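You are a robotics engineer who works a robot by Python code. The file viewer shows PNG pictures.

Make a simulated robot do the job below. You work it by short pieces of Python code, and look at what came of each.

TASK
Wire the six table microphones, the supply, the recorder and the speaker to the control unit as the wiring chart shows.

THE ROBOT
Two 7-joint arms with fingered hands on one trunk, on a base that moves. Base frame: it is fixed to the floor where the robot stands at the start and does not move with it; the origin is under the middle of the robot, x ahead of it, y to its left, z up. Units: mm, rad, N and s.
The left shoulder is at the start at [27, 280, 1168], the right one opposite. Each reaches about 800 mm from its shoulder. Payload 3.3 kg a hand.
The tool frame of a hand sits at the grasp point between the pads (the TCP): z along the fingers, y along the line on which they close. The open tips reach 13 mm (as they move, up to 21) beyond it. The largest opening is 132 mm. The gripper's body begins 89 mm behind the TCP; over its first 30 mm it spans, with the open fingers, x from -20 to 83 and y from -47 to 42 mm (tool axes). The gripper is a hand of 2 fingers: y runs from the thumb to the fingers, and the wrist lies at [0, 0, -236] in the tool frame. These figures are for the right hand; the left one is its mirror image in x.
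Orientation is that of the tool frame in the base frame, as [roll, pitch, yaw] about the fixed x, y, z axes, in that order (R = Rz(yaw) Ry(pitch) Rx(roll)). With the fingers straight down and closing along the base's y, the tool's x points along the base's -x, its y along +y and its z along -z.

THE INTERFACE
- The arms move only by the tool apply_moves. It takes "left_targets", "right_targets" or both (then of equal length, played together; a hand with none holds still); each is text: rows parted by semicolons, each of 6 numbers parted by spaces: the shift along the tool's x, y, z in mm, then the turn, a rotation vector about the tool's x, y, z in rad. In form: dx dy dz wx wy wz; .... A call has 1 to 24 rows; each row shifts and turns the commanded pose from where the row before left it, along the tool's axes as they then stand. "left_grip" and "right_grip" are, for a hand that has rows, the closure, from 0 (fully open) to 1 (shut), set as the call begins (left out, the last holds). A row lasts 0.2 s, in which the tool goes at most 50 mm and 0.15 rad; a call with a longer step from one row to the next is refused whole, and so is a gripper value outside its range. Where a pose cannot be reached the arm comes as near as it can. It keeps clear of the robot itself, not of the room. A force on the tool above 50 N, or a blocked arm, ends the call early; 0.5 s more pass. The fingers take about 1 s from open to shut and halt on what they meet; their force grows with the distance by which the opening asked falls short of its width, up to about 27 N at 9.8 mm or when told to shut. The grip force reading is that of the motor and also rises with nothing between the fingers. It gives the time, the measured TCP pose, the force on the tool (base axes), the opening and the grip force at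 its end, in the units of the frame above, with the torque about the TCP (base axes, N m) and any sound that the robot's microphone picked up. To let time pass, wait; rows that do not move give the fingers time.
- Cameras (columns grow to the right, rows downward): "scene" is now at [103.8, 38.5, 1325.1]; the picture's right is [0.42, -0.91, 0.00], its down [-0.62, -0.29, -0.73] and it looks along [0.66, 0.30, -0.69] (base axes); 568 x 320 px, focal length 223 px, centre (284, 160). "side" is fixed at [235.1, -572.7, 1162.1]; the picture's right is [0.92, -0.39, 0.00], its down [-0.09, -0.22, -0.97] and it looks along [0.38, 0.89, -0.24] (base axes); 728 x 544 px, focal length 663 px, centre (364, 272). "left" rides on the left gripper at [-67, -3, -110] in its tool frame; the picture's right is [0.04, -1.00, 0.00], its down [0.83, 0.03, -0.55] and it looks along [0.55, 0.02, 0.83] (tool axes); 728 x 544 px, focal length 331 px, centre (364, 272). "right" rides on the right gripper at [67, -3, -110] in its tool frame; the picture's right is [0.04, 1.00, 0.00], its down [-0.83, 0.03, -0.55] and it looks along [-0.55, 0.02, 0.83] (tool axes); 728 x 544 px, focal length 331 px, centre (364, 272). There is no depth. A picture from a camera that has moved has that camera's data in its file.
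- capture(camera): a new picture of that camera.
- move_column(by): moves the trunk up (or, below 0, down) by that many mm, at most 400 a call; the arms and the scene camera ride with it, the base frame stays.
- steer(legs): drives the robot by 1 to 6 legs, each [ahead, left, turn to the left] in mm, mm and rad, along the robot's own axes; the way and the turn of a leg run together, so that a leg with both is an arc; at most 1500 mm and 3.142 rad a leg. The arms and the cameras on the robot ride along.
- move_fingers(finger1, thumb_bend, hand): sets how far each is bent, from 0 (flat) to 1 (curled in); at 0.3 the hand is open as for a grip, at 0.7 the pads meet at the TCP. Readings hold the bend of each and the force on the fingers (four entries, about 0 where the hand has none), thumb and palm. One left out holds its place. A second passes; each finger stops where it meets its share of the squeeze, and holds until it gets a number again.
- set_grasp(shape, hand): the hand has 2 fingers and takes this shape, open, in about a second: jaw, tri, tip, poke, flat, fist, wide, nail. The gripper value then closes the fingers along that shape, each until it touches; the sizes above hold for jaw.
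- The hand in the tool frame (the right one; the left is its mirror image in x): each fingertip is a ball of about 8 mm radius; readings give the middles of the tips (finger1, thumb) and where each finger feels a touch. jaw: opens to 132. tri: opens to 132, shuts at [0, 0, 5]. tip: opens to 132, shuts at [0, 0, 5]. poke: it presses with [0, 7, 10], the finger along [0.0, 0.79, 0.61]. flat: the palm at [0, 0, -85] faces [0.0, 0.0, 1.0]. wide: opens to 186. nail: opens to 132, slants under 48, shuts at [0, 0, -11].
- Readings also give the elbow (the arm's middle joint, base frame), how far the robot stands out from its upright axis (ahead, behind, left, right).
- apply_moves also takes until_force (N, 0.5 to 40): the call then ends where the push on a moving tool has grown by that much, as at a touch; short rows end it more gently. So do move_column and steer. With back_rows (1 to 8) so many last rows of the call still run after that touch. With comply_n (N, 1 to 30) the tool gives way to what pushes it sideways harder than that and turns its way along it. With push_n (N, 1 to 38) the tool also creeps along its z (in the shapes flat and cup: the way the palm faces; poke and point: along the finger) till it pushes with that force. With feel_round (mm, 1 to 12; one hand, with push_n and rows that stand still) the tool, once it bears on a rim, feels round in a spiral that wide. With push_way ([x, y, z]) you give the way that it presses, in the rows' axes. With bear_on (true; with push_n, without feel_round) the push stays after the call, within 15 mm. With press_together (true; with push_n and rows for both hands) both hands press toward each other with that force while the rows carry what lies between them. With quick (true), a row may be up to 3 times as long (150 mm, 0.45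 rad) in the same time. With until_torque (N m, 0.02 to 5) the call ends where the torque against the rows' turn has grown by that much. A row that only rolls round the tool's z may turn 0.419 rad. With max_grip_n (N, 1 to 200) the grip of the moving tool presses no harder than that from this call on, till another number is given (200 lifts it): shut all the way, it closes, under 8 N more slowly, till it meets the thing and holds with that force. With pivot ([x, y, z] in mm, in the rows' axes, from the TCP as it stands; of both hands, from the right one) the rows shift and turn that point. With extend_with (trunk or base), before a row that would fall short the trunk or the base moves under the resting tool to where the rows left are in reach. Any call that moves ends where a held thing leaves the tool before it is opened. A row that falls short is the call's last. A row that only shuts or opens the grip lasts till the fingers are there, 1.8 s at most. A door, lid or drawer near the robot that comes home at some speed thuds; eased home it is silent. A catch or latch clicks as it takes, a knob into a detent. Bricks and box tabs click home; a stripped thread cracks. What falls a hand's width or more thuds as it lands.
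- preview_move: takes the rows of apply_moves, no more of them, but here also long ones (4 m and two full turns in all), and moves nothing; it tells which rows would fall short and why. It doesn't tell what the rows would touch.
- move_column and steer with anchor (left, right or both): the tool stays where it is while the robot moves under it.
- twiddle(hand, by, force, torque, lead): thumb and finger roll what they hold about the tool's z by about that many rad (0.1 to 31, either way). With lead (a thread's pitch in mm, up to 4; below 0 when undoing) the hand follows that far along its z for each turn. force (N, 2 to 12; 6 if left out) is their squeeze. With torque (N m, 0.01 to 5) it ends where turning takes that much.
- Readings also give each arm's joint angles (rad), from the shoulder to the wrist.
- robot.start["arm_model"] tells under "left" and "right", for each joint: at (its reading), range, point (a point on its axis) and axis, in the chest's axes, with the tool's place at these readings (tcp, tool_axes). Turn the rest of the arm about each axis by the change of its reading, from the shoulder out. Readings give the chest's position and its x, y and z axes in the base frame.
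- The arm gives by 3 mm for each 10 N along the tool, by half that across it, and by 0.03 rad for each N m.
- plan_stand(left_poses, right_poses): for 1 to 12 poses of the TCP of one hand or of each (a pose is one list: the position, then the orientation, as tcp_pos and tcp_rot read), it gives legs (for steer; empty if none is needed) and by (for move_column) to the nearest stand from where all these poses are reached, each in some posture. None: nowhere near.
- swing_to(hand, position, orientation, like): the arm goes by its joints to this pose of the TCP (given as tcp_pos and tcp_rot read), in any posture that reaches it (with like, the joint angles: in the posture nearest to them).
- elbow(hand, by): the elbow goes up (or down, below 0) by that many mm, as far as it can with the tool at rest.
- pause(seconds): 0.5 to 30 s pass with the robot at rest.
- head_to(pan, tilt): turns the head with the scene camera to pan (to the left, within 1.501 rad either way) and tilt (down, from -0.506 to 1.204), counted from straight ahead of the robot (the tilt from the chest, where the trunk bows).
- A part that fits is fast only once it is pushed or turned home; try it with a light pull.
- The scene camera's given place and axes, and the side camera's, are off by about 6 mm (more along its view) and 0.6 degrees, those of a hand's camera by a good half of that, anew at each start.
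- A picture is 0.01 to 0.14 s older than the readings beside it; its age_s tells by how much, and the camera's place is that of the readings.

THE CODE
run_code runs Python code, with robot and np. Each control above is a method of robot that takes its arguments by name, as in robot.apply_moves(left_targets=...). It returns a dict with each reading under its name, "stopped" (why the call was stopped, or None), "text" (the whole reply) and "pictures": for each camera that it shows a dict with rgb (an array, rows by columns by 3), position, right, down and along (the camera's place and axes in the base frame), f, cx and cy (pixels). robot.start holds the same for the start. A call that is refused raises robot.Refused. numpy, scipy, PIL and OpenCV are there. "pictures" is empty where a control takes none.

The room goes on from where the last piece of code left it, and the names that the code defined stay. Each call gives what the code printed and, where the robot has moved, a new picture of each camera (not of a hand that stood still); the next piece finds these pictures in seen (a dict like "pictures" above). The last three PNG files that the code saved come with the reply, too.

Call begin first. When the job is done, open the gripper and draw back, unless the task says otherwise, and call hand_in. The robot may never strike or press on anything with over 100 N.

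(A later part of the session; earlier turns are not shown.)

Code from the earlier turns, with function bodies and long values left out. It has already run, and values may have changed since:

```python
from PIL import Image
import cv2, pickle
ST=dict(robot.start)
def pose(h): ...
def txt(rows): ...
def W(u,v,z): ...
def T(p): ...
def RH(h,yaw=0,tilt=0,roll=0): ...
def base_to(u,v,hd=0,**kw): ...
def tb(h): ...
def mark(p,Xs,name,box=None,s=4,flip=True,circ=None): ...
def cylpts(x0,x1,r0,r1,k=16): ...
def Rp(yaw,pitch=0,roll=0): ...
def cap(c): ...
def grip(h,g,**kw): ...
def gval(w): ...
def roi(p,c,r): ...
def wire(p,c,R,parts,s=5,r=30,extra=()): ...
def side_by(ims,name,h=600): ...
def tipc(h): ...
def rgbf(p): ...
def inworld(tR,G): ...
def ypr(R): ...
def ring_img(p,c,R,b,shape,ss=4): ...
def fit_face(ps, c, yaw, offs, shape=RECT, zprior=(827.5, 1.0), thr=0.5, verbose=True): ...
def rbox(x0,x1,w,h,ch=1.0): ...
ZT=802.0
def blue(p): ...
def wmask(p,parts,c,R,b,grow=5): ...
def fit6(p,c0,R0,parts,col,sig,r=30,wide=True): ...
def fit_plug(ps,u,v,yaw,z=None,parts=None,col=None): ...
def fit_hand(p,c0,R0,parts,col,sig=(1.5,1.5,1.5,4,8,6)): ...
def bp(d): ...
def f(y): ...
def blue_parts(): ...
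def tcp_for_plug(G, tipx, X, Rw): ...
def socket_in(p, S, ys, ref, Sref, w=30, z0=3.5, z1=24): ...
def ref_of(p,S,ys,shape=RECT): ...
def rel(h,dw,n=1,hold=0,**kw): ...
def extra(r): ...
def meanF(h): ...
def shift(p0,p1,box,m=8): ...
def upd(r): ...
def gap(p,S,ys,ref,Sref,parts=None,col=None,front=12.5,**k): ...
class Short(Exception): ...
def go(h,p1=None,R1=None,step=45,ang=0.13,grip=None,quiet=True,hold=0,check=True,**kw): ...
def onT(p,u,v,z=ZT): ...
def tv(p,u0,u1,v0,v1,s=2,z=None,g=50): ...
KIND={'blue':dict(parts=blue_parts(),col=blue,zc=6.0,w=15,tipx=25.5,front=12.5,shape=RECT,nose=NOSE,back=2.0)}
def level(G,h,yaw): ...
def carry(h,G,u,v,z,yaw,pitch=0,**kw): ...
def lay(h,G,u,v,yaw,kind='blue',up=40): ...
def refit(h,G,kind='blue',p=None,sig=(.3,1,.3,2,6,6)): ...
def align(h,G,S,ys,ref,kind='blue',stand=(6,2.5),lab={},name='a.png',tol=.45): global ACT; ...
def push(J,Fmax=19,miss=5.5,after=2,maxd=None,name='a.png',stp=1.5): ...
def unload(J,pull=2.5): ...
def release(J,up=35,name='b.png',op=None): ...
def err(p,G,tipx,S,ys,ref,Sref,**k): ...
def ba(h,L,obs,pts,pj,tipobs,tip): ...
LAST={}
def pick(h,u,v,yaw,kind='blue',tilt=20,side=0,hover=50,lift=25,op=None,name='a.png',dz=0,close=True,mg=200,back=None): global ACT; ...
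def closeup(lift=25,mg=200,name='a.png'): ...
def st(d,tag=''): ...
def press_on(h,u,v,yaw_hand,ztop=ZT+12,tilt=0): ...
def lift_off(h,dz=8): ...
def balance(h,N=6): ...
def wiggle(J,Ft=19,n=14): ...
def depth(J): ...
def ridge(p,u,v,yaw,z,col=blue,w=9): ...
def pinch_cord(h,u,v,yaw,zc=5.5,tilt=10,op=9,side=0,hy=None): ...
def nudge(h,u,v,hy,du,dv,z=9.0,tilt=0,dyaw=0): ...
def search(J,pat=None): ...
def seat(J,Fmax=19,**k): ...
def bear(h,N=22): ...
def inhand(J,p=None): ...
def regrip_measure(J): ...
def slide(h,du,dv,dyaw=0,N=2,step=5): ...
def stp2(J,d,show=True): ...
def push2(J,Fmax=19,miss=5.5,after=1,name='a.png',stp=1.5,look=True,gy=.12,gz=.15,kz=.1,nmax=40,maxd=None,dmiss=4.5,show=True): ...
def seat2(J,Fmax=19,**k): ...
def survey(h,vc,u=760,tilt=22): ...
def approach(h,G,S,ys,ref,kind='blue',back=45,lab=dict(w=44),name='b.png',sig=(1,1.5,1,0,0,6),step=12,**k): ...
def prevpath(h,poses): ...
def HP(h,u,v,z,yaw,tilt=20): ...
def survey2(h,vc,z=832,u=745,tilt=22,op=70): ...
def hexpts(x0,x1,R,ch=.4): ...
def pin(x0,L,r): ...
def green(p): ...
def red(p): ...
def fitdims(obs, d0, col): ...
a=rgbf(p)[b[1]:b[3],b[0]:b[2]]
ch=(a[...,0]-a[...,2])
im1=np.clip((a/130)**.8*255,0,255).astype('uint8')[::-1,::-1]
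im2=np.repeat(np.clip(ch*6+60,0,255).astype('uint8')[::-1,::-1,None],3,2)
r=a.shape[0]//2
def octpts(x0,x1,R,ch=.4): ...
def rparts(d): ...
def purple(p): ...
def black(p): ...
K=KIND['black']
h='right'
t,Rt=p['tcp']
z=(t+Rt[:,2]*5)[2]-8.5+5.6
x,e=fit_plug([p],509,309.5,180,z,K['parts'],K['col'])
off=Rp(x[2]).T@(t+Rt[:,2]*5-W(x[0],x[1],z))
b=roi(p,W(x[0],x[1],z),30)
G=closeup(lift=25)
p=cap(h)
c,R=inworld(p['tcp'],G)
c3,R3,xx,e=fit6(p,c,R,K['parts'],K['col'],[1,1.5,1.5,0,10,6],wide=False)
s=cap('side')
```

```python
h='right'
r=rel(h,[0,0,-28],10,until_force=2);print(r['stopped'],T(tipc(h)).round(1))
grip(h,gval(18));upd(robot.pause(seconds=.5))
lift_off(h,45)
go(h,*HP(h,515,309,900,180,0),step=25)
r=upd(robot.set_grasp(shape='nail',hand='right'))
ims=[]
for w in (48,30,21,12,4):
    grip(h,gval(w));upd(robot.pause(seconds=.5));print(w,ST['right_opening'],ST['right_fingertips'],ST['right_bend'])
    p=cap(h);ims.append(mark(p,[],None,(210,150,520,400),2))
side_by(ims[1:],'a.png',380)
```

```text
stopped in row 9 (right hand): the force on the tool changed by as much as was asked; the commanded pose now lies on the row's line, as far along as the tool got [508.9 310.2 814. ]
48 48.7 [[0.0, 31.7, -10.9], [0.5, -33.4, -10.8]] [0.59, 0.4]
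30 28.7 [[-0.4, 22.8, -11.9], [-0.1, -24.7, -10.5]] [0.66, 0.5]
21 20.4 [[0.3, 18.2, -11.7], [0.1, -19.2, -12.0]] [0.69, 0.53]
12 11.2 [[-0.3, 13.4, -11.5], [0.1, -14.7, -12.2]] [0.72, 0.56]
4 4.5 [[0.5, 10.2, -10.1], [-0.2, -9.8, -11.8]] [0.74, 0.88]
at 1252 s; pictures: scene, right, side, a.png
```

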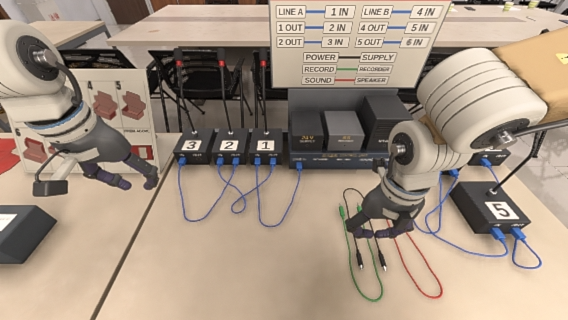

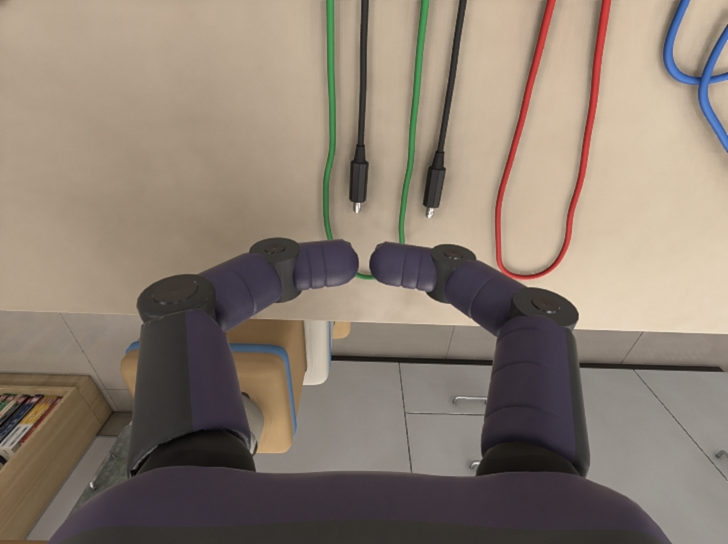

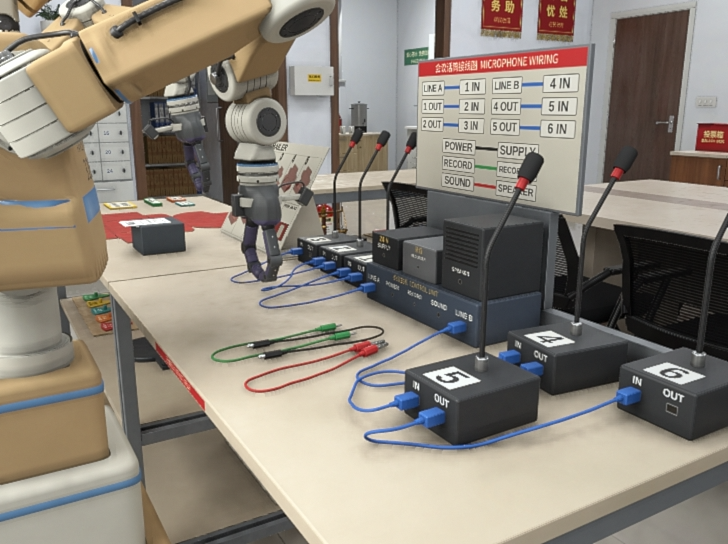

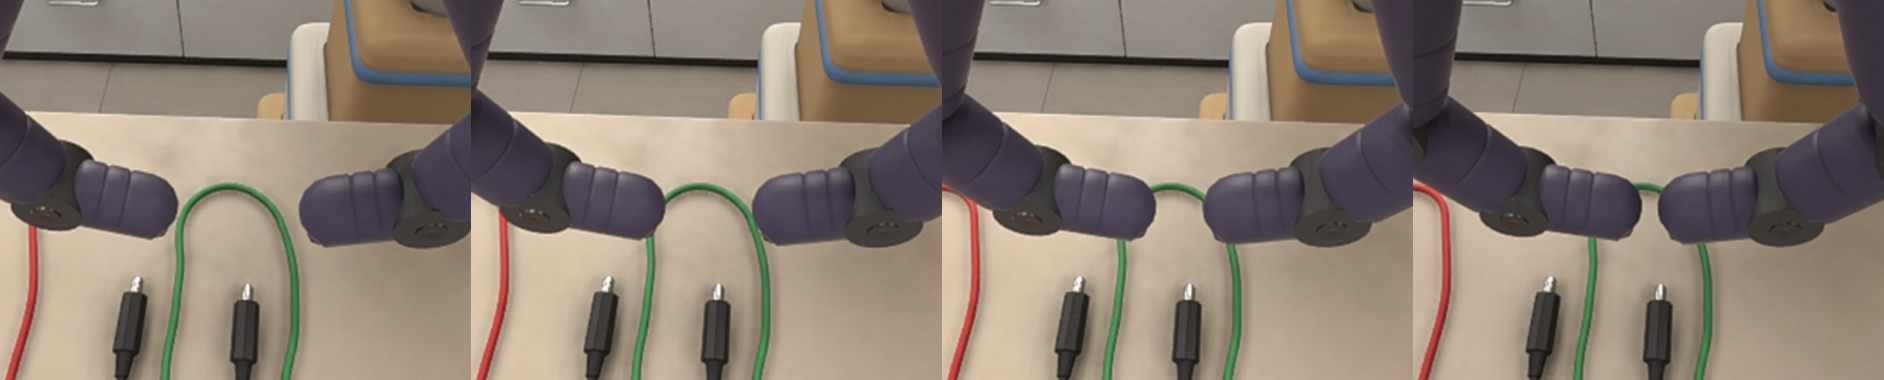

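```python
h='right';K=KIND['black']
def tips(h):
    p,R=pose(h);return p+R@np.mean(ST[h+'_fingertips'],0)
def NP(h,u,v,z,yaw,tilt=0): R=RH(h,yaw,tilt);return W(u,v,z)-R@np.array([0,0,-11.7]),R
grip(h,gval(19))
go(h,*NP(h,510,309.5,850,180,8),step=20,hold=4)
p=cap(h);x,e=fit_plug([p],509,309.5,180,ZT+5.6,K['parts'],K['col']);print(x,e)
go(h,*NP(h,x[0],x[1],828,x[2],8),step=15,hold=3)
p=cap(h);x,e=fit_plug([p],*x[:3],ZT+5.6,K['parts'],K['col']);print(x,e)
d=NP(h,x[0],x[1]-.5,810,x[2],8)[0]-p['tcp'][0]
rel(h,[d[0],d[1],0],1,2)
r=rel(h,[0,0,d[2]-5],10,until_force=3);print(r['stopped'],T(tips(h)).round(1),ST.get('right_touch'),ST['right_fingertips'])
pw=(pose(h)[1].T@np.array([0,0,-1.])).round(4).tolist()
upd(robot.apply_moves(right_targets=txt([np.zeros(6)]*4),push_n=4,push_way=pw));print(T(tips(h)).round(1),ST.get('right_touch'),ST['right_fingertips'],T(meanF(h)).round(1))
p=cap(h);s=cap('side');c=tips(h)
side_by([mark(p,[],None,roi(p,c,35),6),mark(s,[],None,roi(s,c,50),8,flip=False)],'b.png')
```

```text
[510.08 311.19 179.2  807.6 ] 0.097
[509.87 312.18 179.1  807.6 ] 0.087
stopped in row 10 (right hand): the force on the tool changed by as much as was asked; the commanded pose now lies on the row's line, as far along as the tool got [509.1 312.7 812. ] None [[-0.1, 18.0, -11.1], [-0.2, -18.2, -11.6]]
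[509.3 312.6 811.8] None [[-0.1, 18.0, -11.1], [0.0, -18.2, -11.4]] [-0.5  0.3  3.2]
at 1260 s; pictures: scene, right, side, b.png
```

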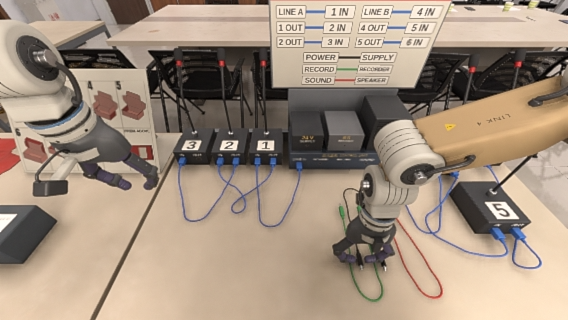

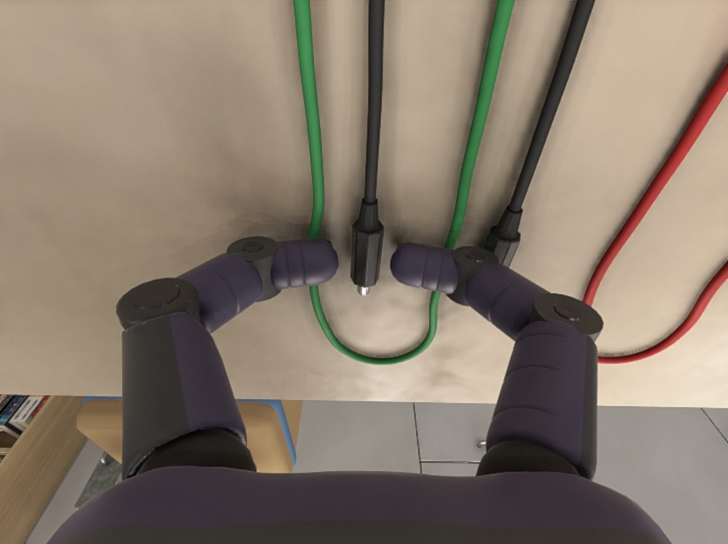

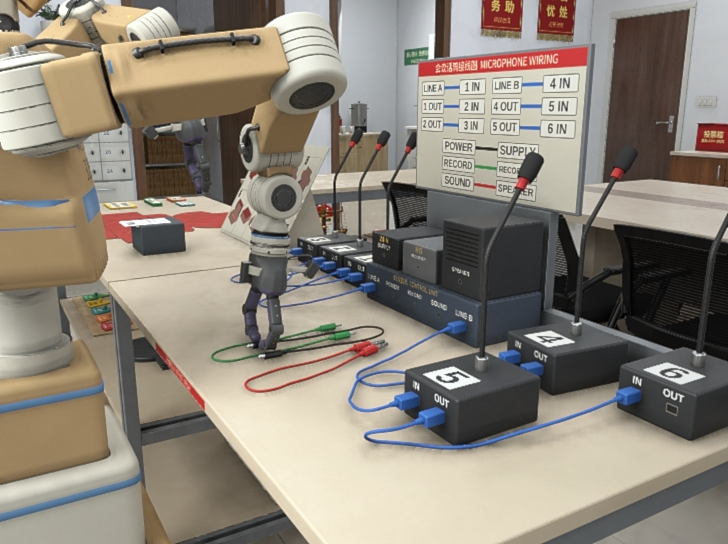

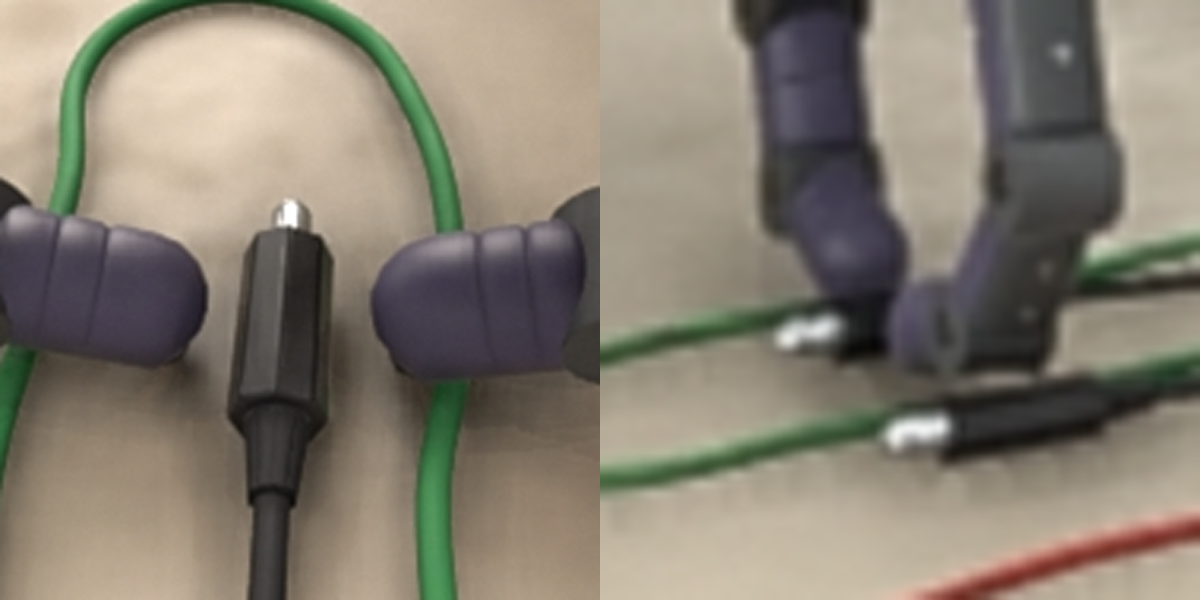

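```python
h='right'
r=upd(robot.apply_moves(right_targets=txt([np.zeros(6)]*8),right_grip=1.0,max_grip_n=5,push_n=3,push_way=pw))
def gi(h): print('tips',T(tips(h)).round(1),ST[h+'_fingertips'],'touch',ST.get(h+'_touch'),'ff',ST[h+'_finger forces'],'open',ST[h+'_opening'],'gf',ST[h+'_gripper_force'],'F',T(meanF(h)).round(1))
gi(h);p1=cap(h)
r=rel(h,[0,0,24],3,3);print(r['stopped']);gi(h)
p=cap(h);s=cap('side');c=tips(h)
side_by([mark(p1,[],None,roi(p,c,35),6),mark(p,[],None,roi(p,c,35),6),mark(s,[],None,roi(s,c,50),8,flip=False)],'b.png')
```

```text
tips [509.4 314.  811.5] [[0.3, 9.7, -10.6], [-0.4, -13.0, -11.7]] touch [[-1.2, 4.5, -6.9], [-1.0, -6.7, -8.5]] ff [4.3, 0.0, 0.0, 0.0, 3.8, 0.0] open 6.8 gf 5.2 F [0.2 0.5 2.9]
None
tips [508.4 311.6 833.8] [[0.3, 9.7, -10.6], [-0.4, -13.0, -11.7]] touch [[-0.7, 4.5, -6.8], [0.4, -6.9, -8.8]] ff [3.7, 0.0, 0.1, 0.0, 3.6, 0.0] open 6.2 gf 4.9 F [-0.3  0.  -0.2]
at 1264 s; pictures: scene, right, side, b.png
```

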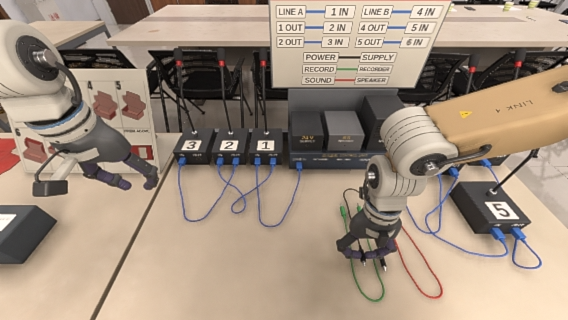

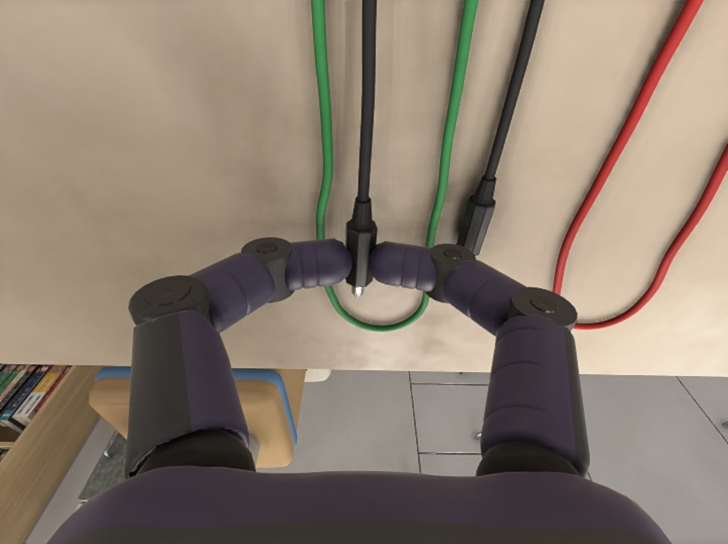

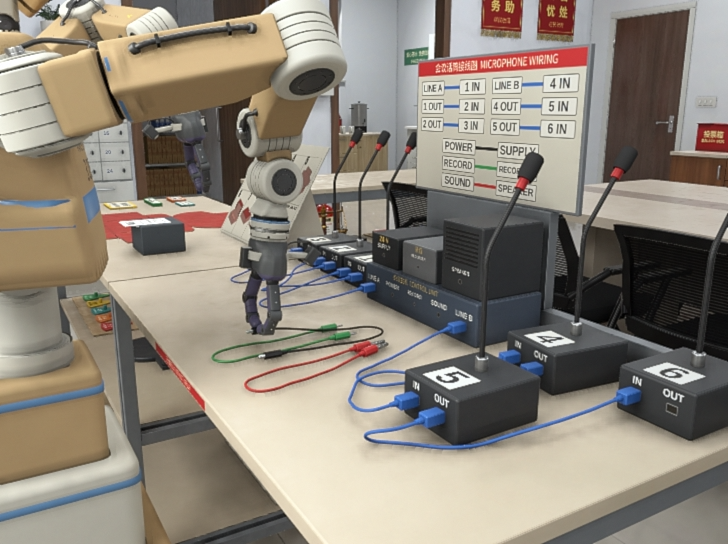

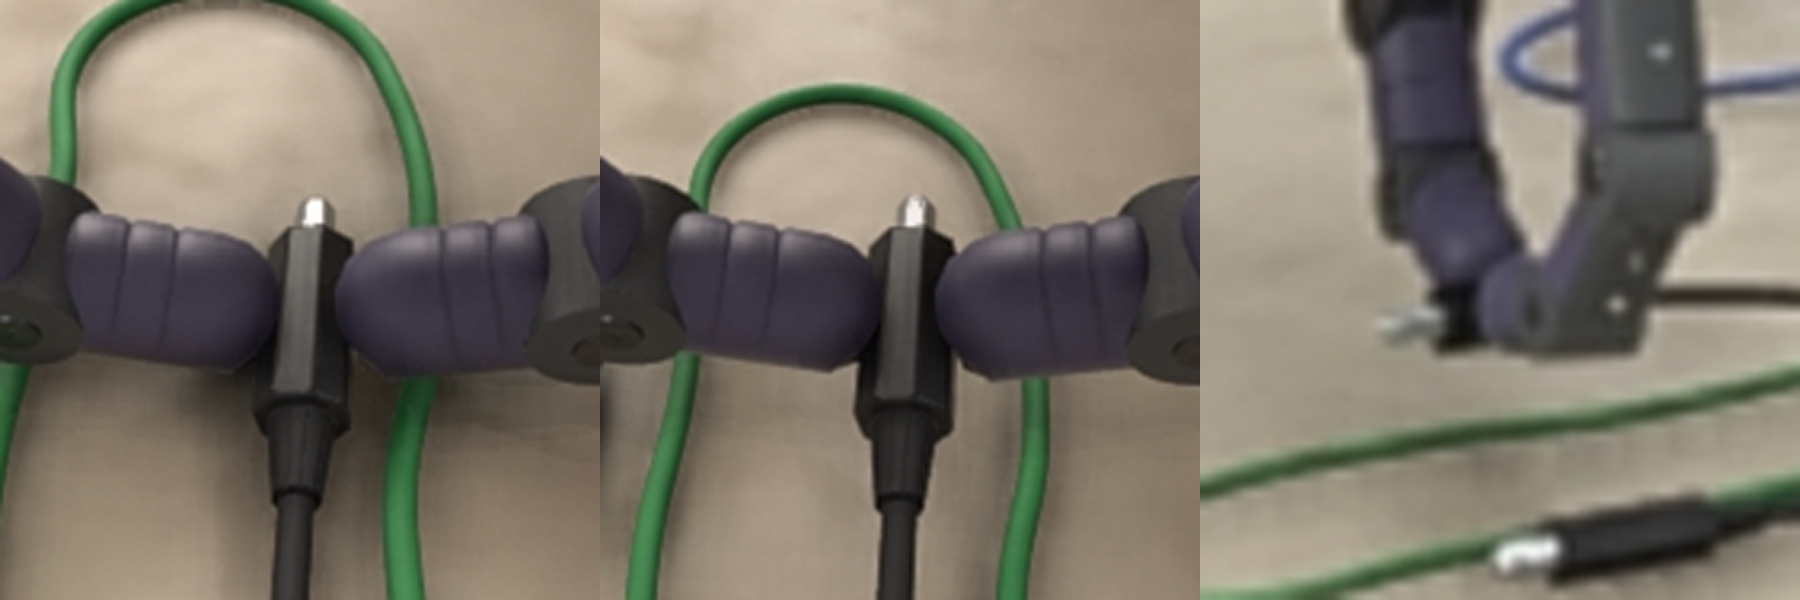

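```python
h='right'
rel(h,[0,0,-14],3,2);upd(robot.pause(seconds=5));gi(h);ps=[cap(h)]
for N in (8,12):
    grip(h,1.0,max_grip_n=N);upd(robot.pause(seconds=3));gi(h);ps.append(cap(h))
side_by([mark(q,[],None,(300,180,430,320),5) for q in ps],'b.png')
```

```text
tips [510.6 312.7 818.9] [[0.3, 9.7, -10.6], [-0.4, -13.0, -11.7]] touch [[0.0, 4.6, -6.8], [0.0, -7.1, -7.8]] ff [3.6, 0.0, 0.0, 0.1, 3.7, 0.1] open 6.2 gf 5.1 F [-0.1 -0.1 -0.1]
tips [510.7 312.2 818.6] [[0.3, 9.7, -10.6], [0.0, -12.1, -11.1]] touch [[-1.2, 4.1, -5.9], [-2.2, -7.3, -5.5]] ff [6.9, 0.1, 0.0, 0.1, 6.8, 0.0] open 5.2 gf 7.9 F [ 0.1  0.2 -0.1]
tips [510.7 312.2 818.6] [[0.3, 9.7, -10.6], [0.0, -12.1, -11.1]] touch [[-1.9, 4.0, -4.9], [-3.3, -7.2, -6.3]] ff [10.3, 0.0, 0.0, 0.0, 10.0, 0.0] open 4.8 gf 12.1 F [-0.  -0.1 -0.1]
at 1277 s; pictures: scene, right, side, b.png
```

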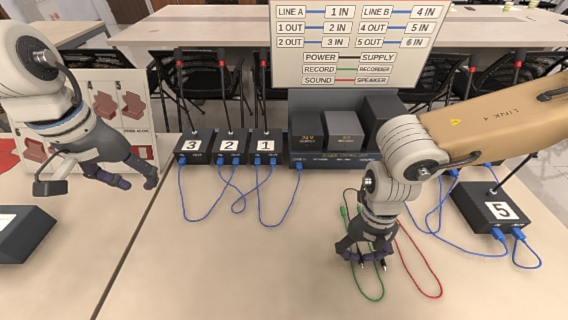

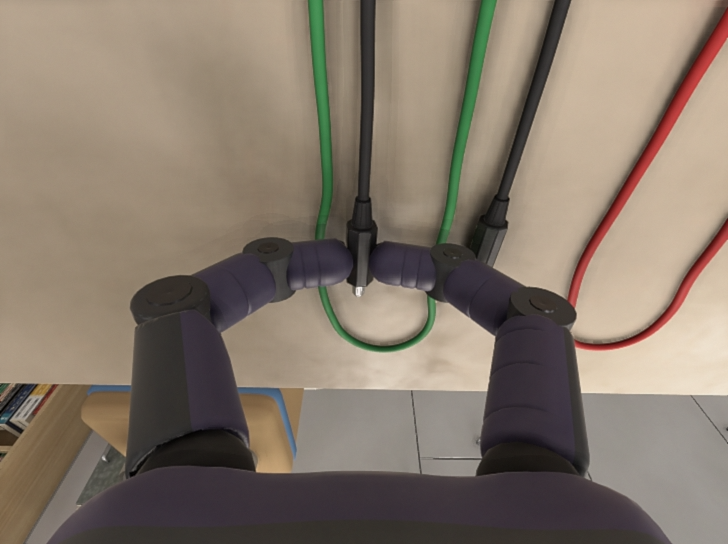

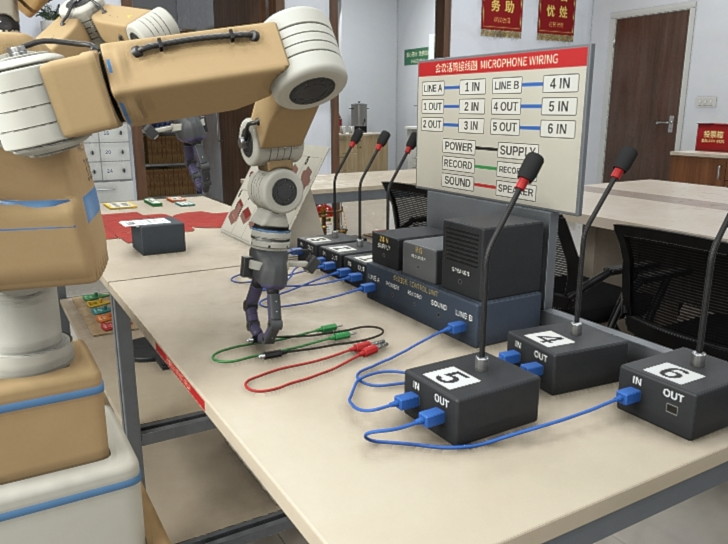

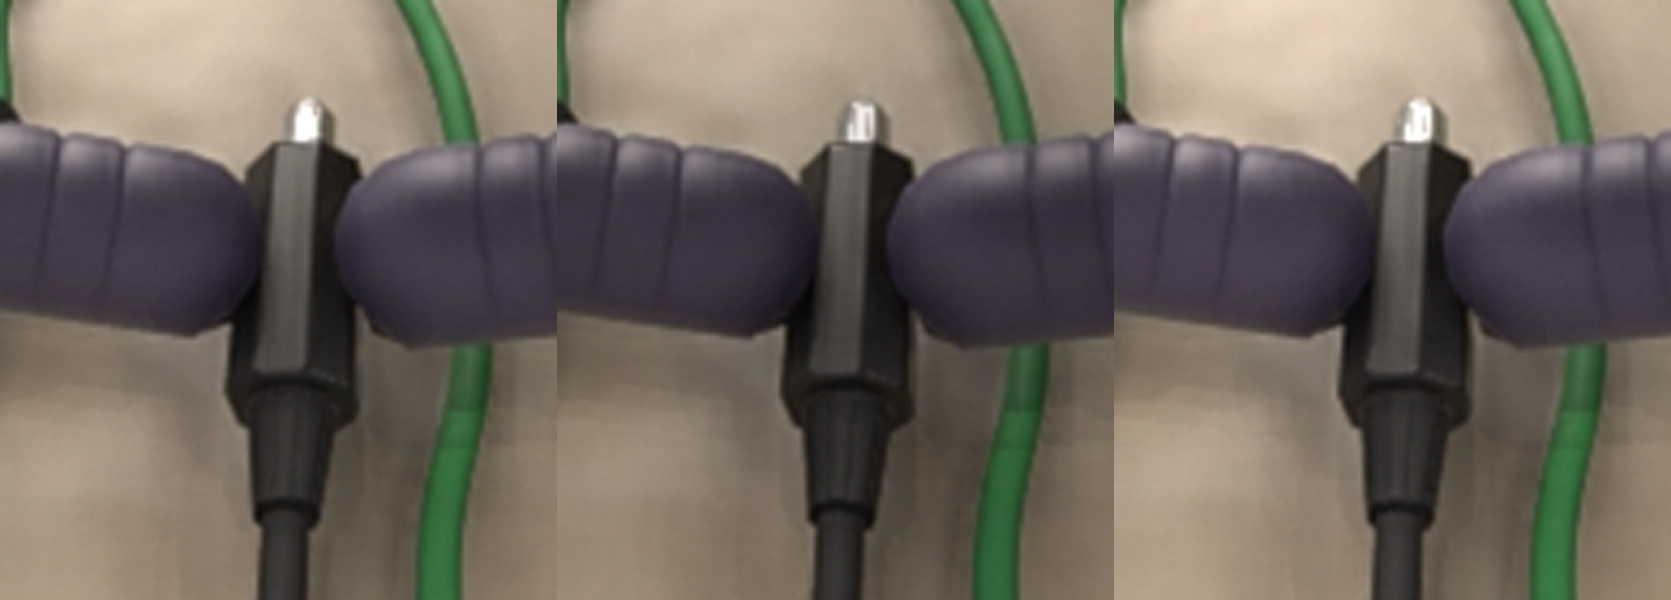

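```python
h='right';K=KIND['black']
ZTT=799.6
def G_nail(h,tilt,p,kind,zt=-5.3):
    K=KIND[kind];t,Rt=p['tcp'];Rg=RH(h,0,tilt).T@Rp(0);ym=np.mean(ST[h+'_fingertips'],0)[1]
    G=(np.array([0,ym,zt]),Rg)
    c,R,x,e=fit6(p,*inworld(p['tcp'],G),K['parts'],K['col'],[6,2,0,0,0,6],wide=True)
    return Rt.T@(c-t),Rt.T@R,x,e
p=ps[-1];G=G_nail(h,8,p,'black');print(G[0].round(1),G[2:],ypr(inworld(p['tcp'],G)[1]))
im0=wire(p,*inworld(p['tcp'],G),K['parts'],r=30)
ims=[]
for (u,v,z,y,pt) in [(515,312,860,180,0),(560,310,925,170,5),(620,305,985,140,10),(665,290,1050,100,15),(640,270,1120,70,20)]:
    carry(h,G,u,v,z,y,pt,step=20,ang=.12)
    print(u,v,z,T(meanF(h)).round(1),ST['right_opening'])
    s=cap('side');ims.append(s['rgb'][0:420,180:500])
side_by([im0]+ims,'a.png',420)
```

```text
[-0.3 -2.  -5.3] (array([ 0.3, -0.8,  0. ,  0. ,  0. ,  0.1]), 0.049) [179.3   0.2  -0. ]
515 312 860 [ 0.  -0.4  0.2] 4.8
560 310 925 [-0.9 -0.5 -0.2] 4.9
620 305 985 [1.5 0.5 0. ] 4.9
665 290 1050 [ 0.1  0.4 -0.3] 4.6
640 270 1120 [ 0.2 -1.1 -0.5] 4.5
at 1286 s; pictures: scene, right, side
```

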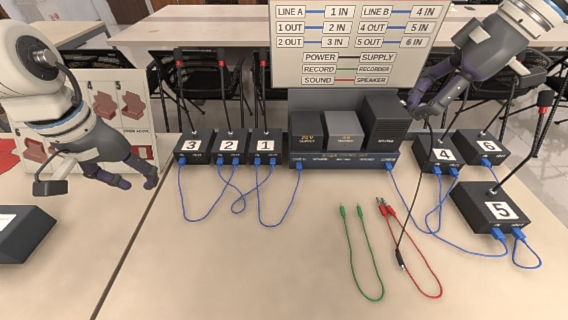

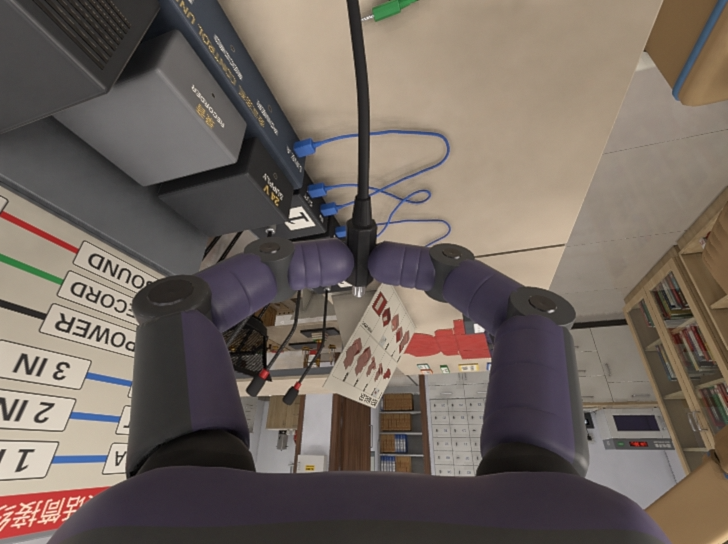

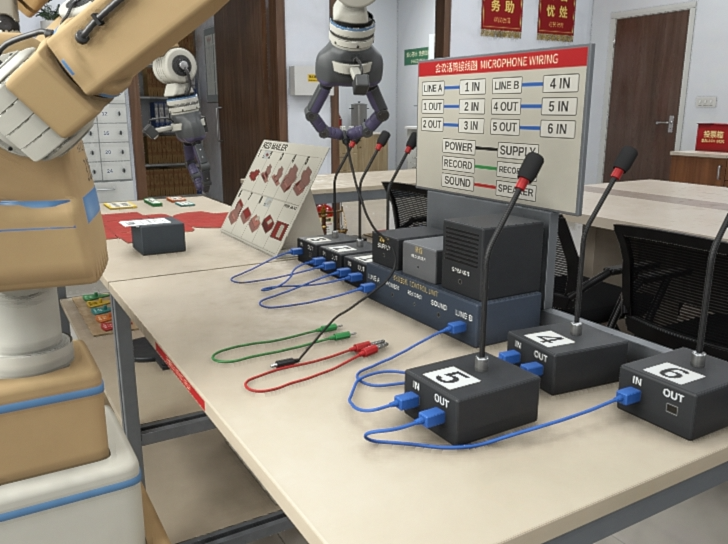

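```python
h='right'
carry(h,G,590,262,1165,45,25,step=20,ang=.12)
r=upd(robot.move_column(by=40))
carry(h,G,560,250,1215,25,25,step=15,ang=.12)
r=upd(robot.move_column(by=75));print(r['stopped']);upd(robot.pause(seconds=1.5))
tb(h);gi(h)
s=cap('side');s2=cap('scene')
side_by([s['rgb'][0:440,150:480],s2['rgb']],'a.png',600)
```

```text
None
right T [ 561.3  253.6 1286. ] F [-0.7  0.4 -0.9] J [2.531, 0.833, -1.531, 2.159, -1.459, 0.476, 1.044]
tips [ 557.   250.1 1295.3] [[-0.6, 8.7, -10.8], [-0.4, -11.5, -10.7]] touch [[0.8, 4.5, -4.5], [1.6, -6.9, -6.3]] ff [10.1, 0.1, 0.0, 0.0, 10.4, 0.0] open 4.2 gf 11.4 F [-0.1  0.  -0.4]
at 1295 s; pictures: scene, right, left, side, a.png
```

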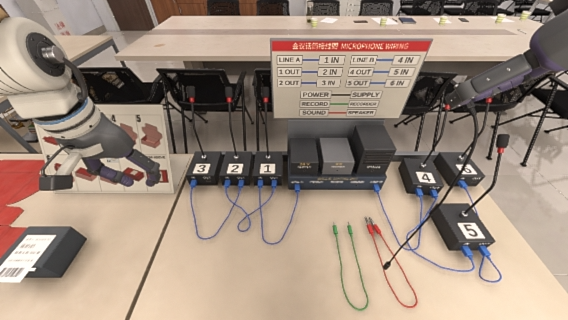

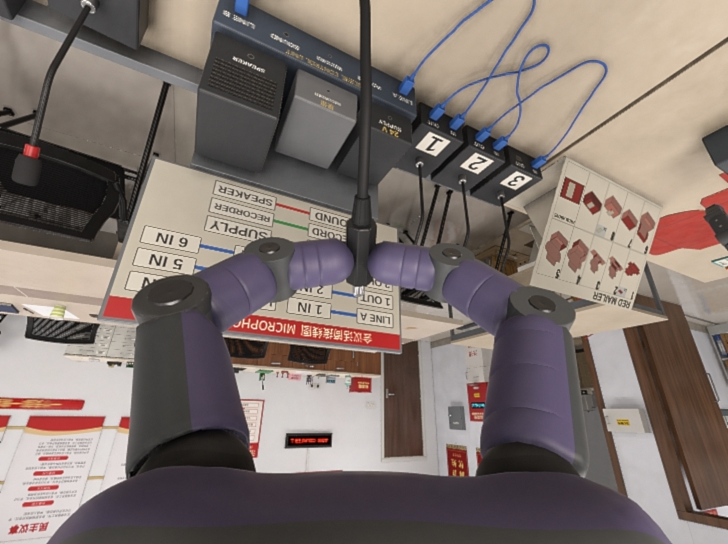

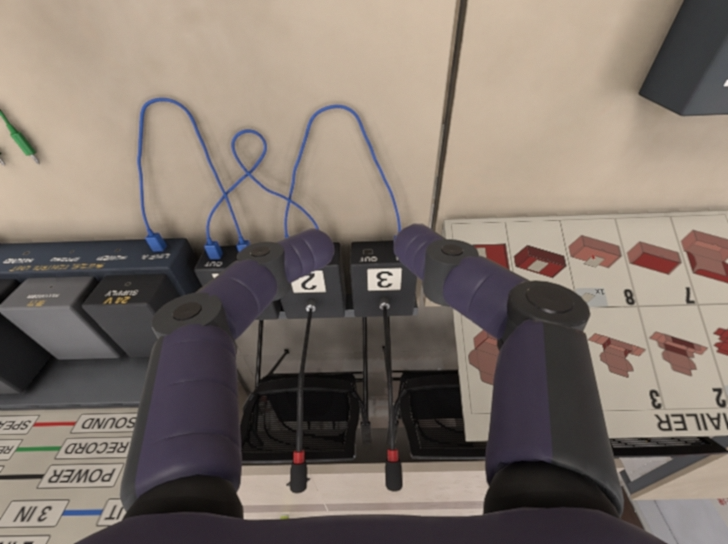

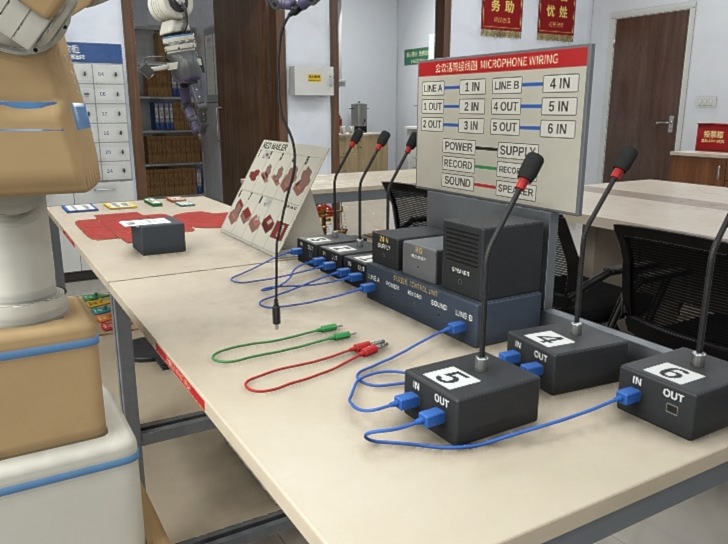

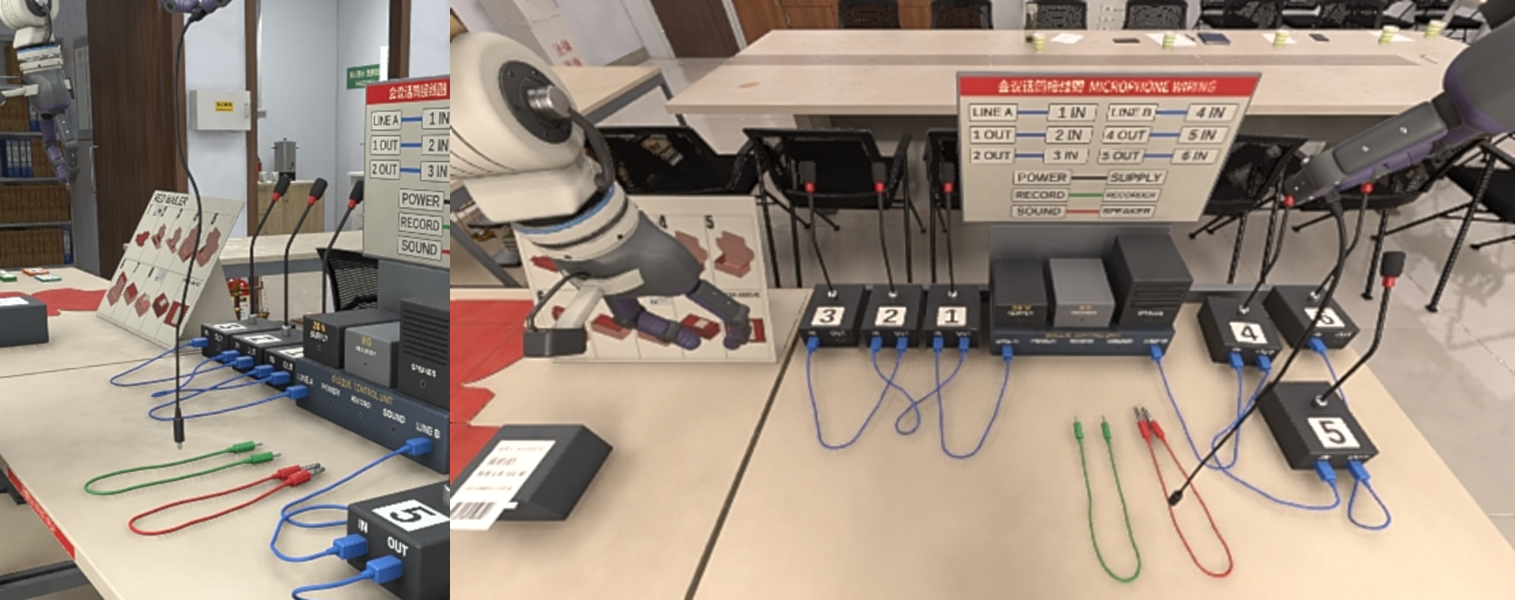

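```python
h='right'
base_to(108,485)
base_to(108,780)
upd(robot.pause(seconds=2))
carry(h,G,522,570,1285,10,25,step=8,ang=.08,hold=5)
ims=[cap('scene')['rgb']]
for (u,v,z,y,pt) in [(522,560,1255,10,25),(520,510,1215,5,25),(520,455,1160,0,22)]:
    carry(h,G,u,v,z,y,pt,step=8,ang=.08)
ims.append(cap('scene')['rgb'])
Image.fromarray(np.vstack(ims)).resize((1136,1280)).save('a.png')
gi(h)
```

```text
base [102.2 482.7] 0.09 None
base [110.7 761.6] -0.02 stopped in leg 1: the robot was blocked (the scanner: something stands in the base's way); the commanded pose is now the measured one
tips [ 519.4  455.2 1165.7] [[-0.6, 8.7, -10.8], [-0.4, -11.5, -10.7]] touch [[1.1, 4.4, -4.9], [1.2, -7.5, -5.7]] ff [11.1, 0.0, 0.1, 0.0, 11.5, 0.0] open 4.3 gf 12.0 F [-0.1 -0.3 -0.1]
at 1319 s; pictures: scene, right, left, side, a.png
```

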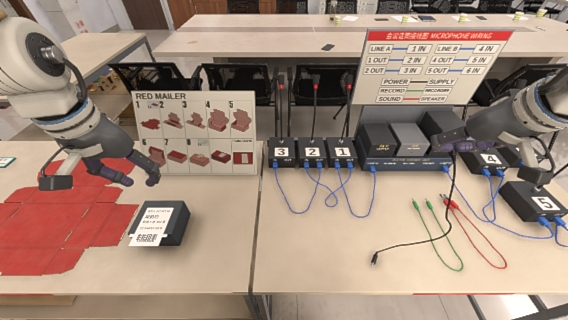

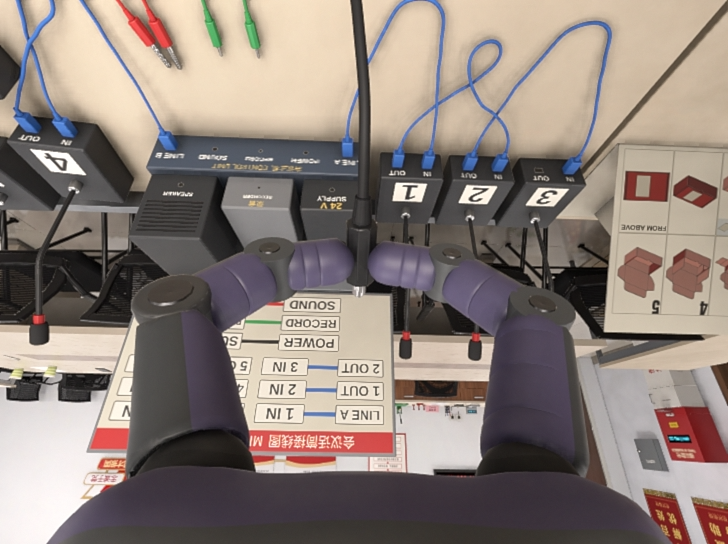

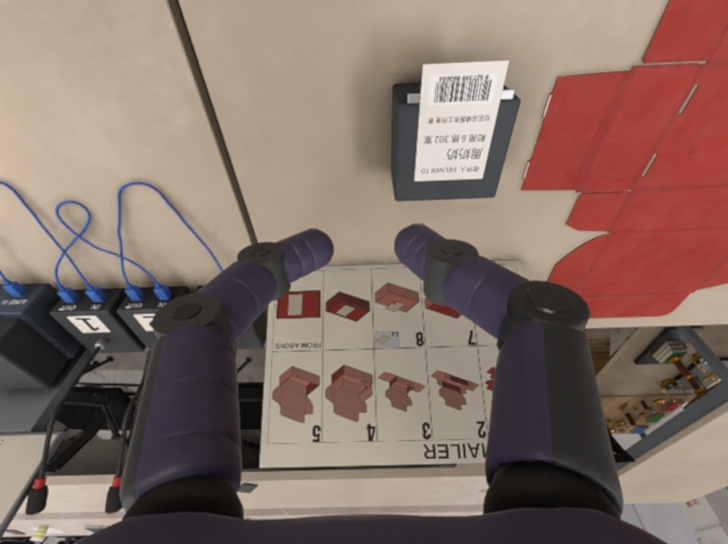

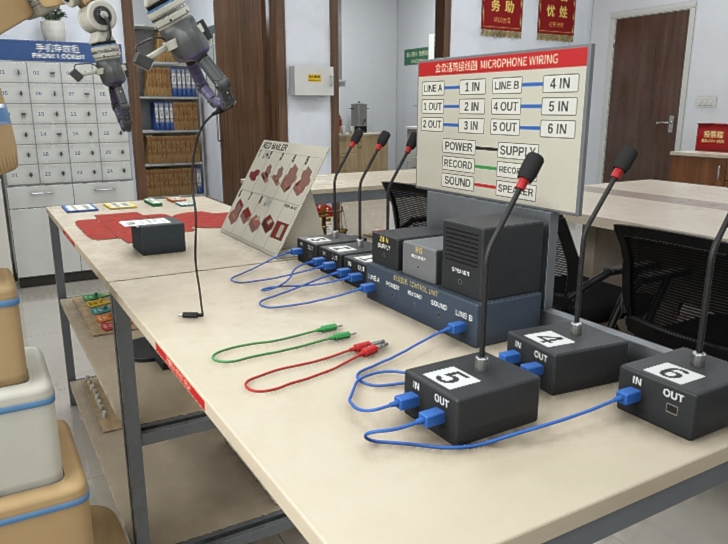

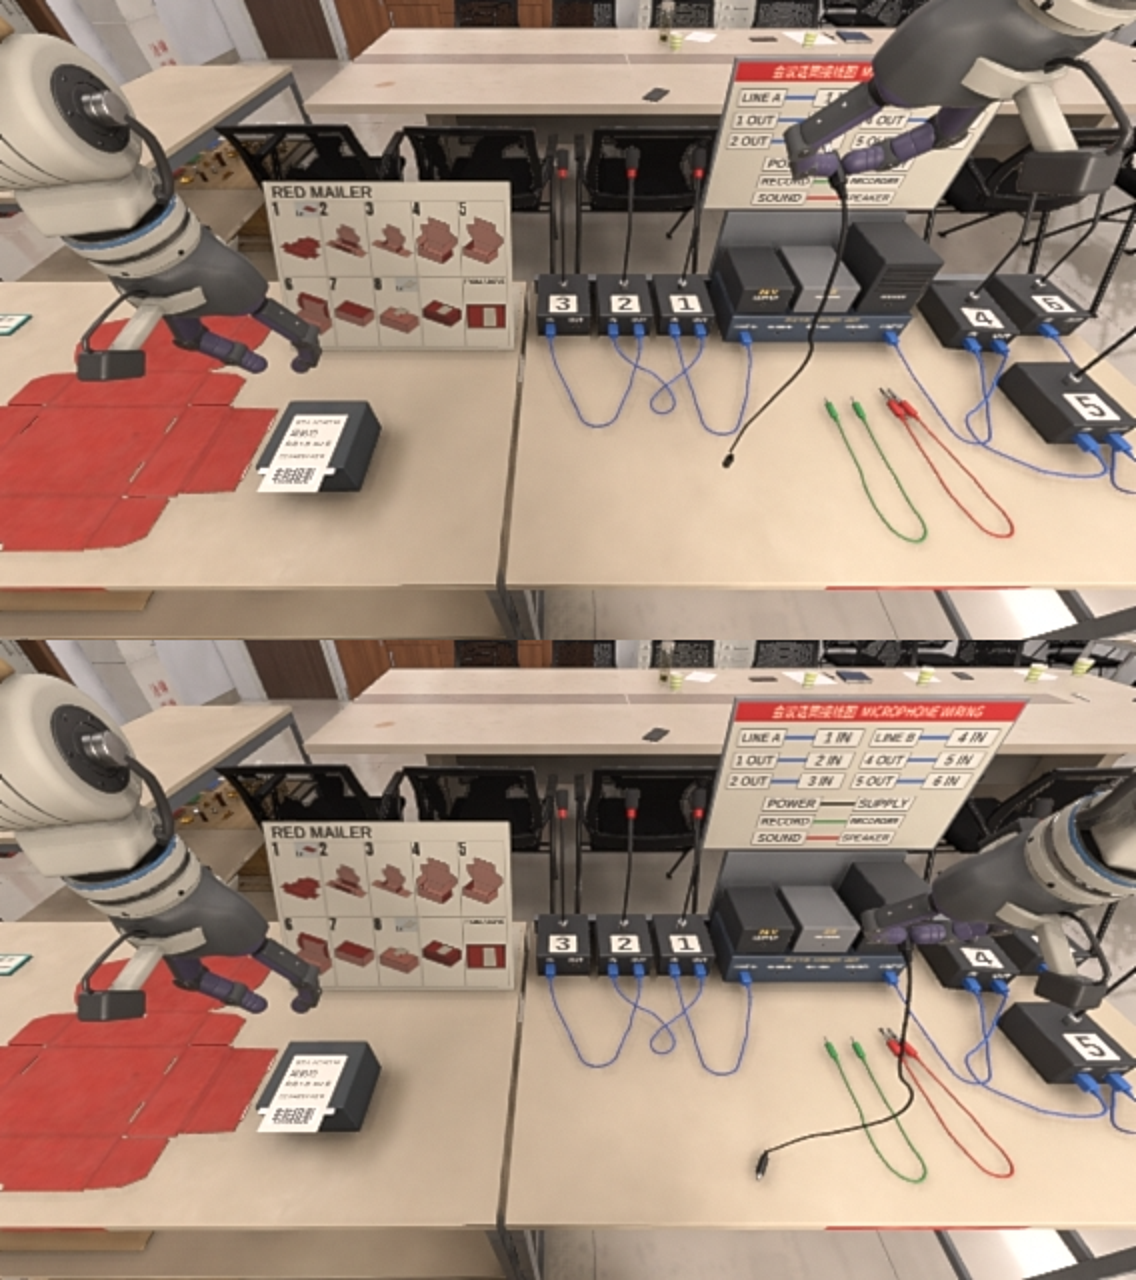

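```python
h='right'
carry(h,G,545,425,1095,0,15,step=10,ang=.08)
carry(h,G,580,405,1040,0,10,step=10,ang=.08)
r=upd(robot.move_column(by=-115));print(r['stopped']);tb(h)
carry(h,G,630,385,890,0,0,step=10,ang=.08)
base_to(100,500,anchor='right');tb(h)
base_to(205,500,anchor='right');tb(h)
carry(h,G,690,375,850,0,0,step=10,ang=.08,hold=3)
gi(h);p=cap(h)
G2=fit_hand(p,*inworld(p['tcp'],G),K['parts'],K['col'],(2,1.5,0,0,0,6));print(G2[0].round(1),G2[2:])
side_by([wire(p,*inworld(p['tcp'],G2),K['parts'],r=30)],'a.png',500)
```

```text
None
right T [580.5 407.5 922.2] F [-0.2 -1.   0.1] J [1.742, 0.899, -1.552, 1.735, -1.464, -0.131, 0.824]
base [ 96.8 493.8] -0.42 None
right T [630.5 377.3 883.5] F [-0.4  1.1  0.6] J [1.765, -0.12, -1.913, 0.684, -1.358, 0.272, 0.833]
base [207.2 499. ] -0.71 None
right T [634.3 373.9 885.7] F [-0.  -0.3 -0.7] J [1.749, 0.204, -1.656, 1.611, -1.484, -0.007, 1.405]
tips [687.6 378.4 855.4] [[-0.6, 8.7, -10.8], [-0.4, -11.5, -10.7]] touch [[0.1, 4.3, -5.3], [-0.5, -7.9, -4.7]] ff [10.4, 0.0, 0.1, 0.0, 10.2, 0.0] open 4.2 gf 11.6 F [ 0.1 -0.1 -0.2]
[-0.7 -1.9 -5.2] (array([0.5, 0. , 0. , 0. , 0. , 0.8]), 0.058)
at 1338 s; pictures: scene, right, left, side, a.png
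```

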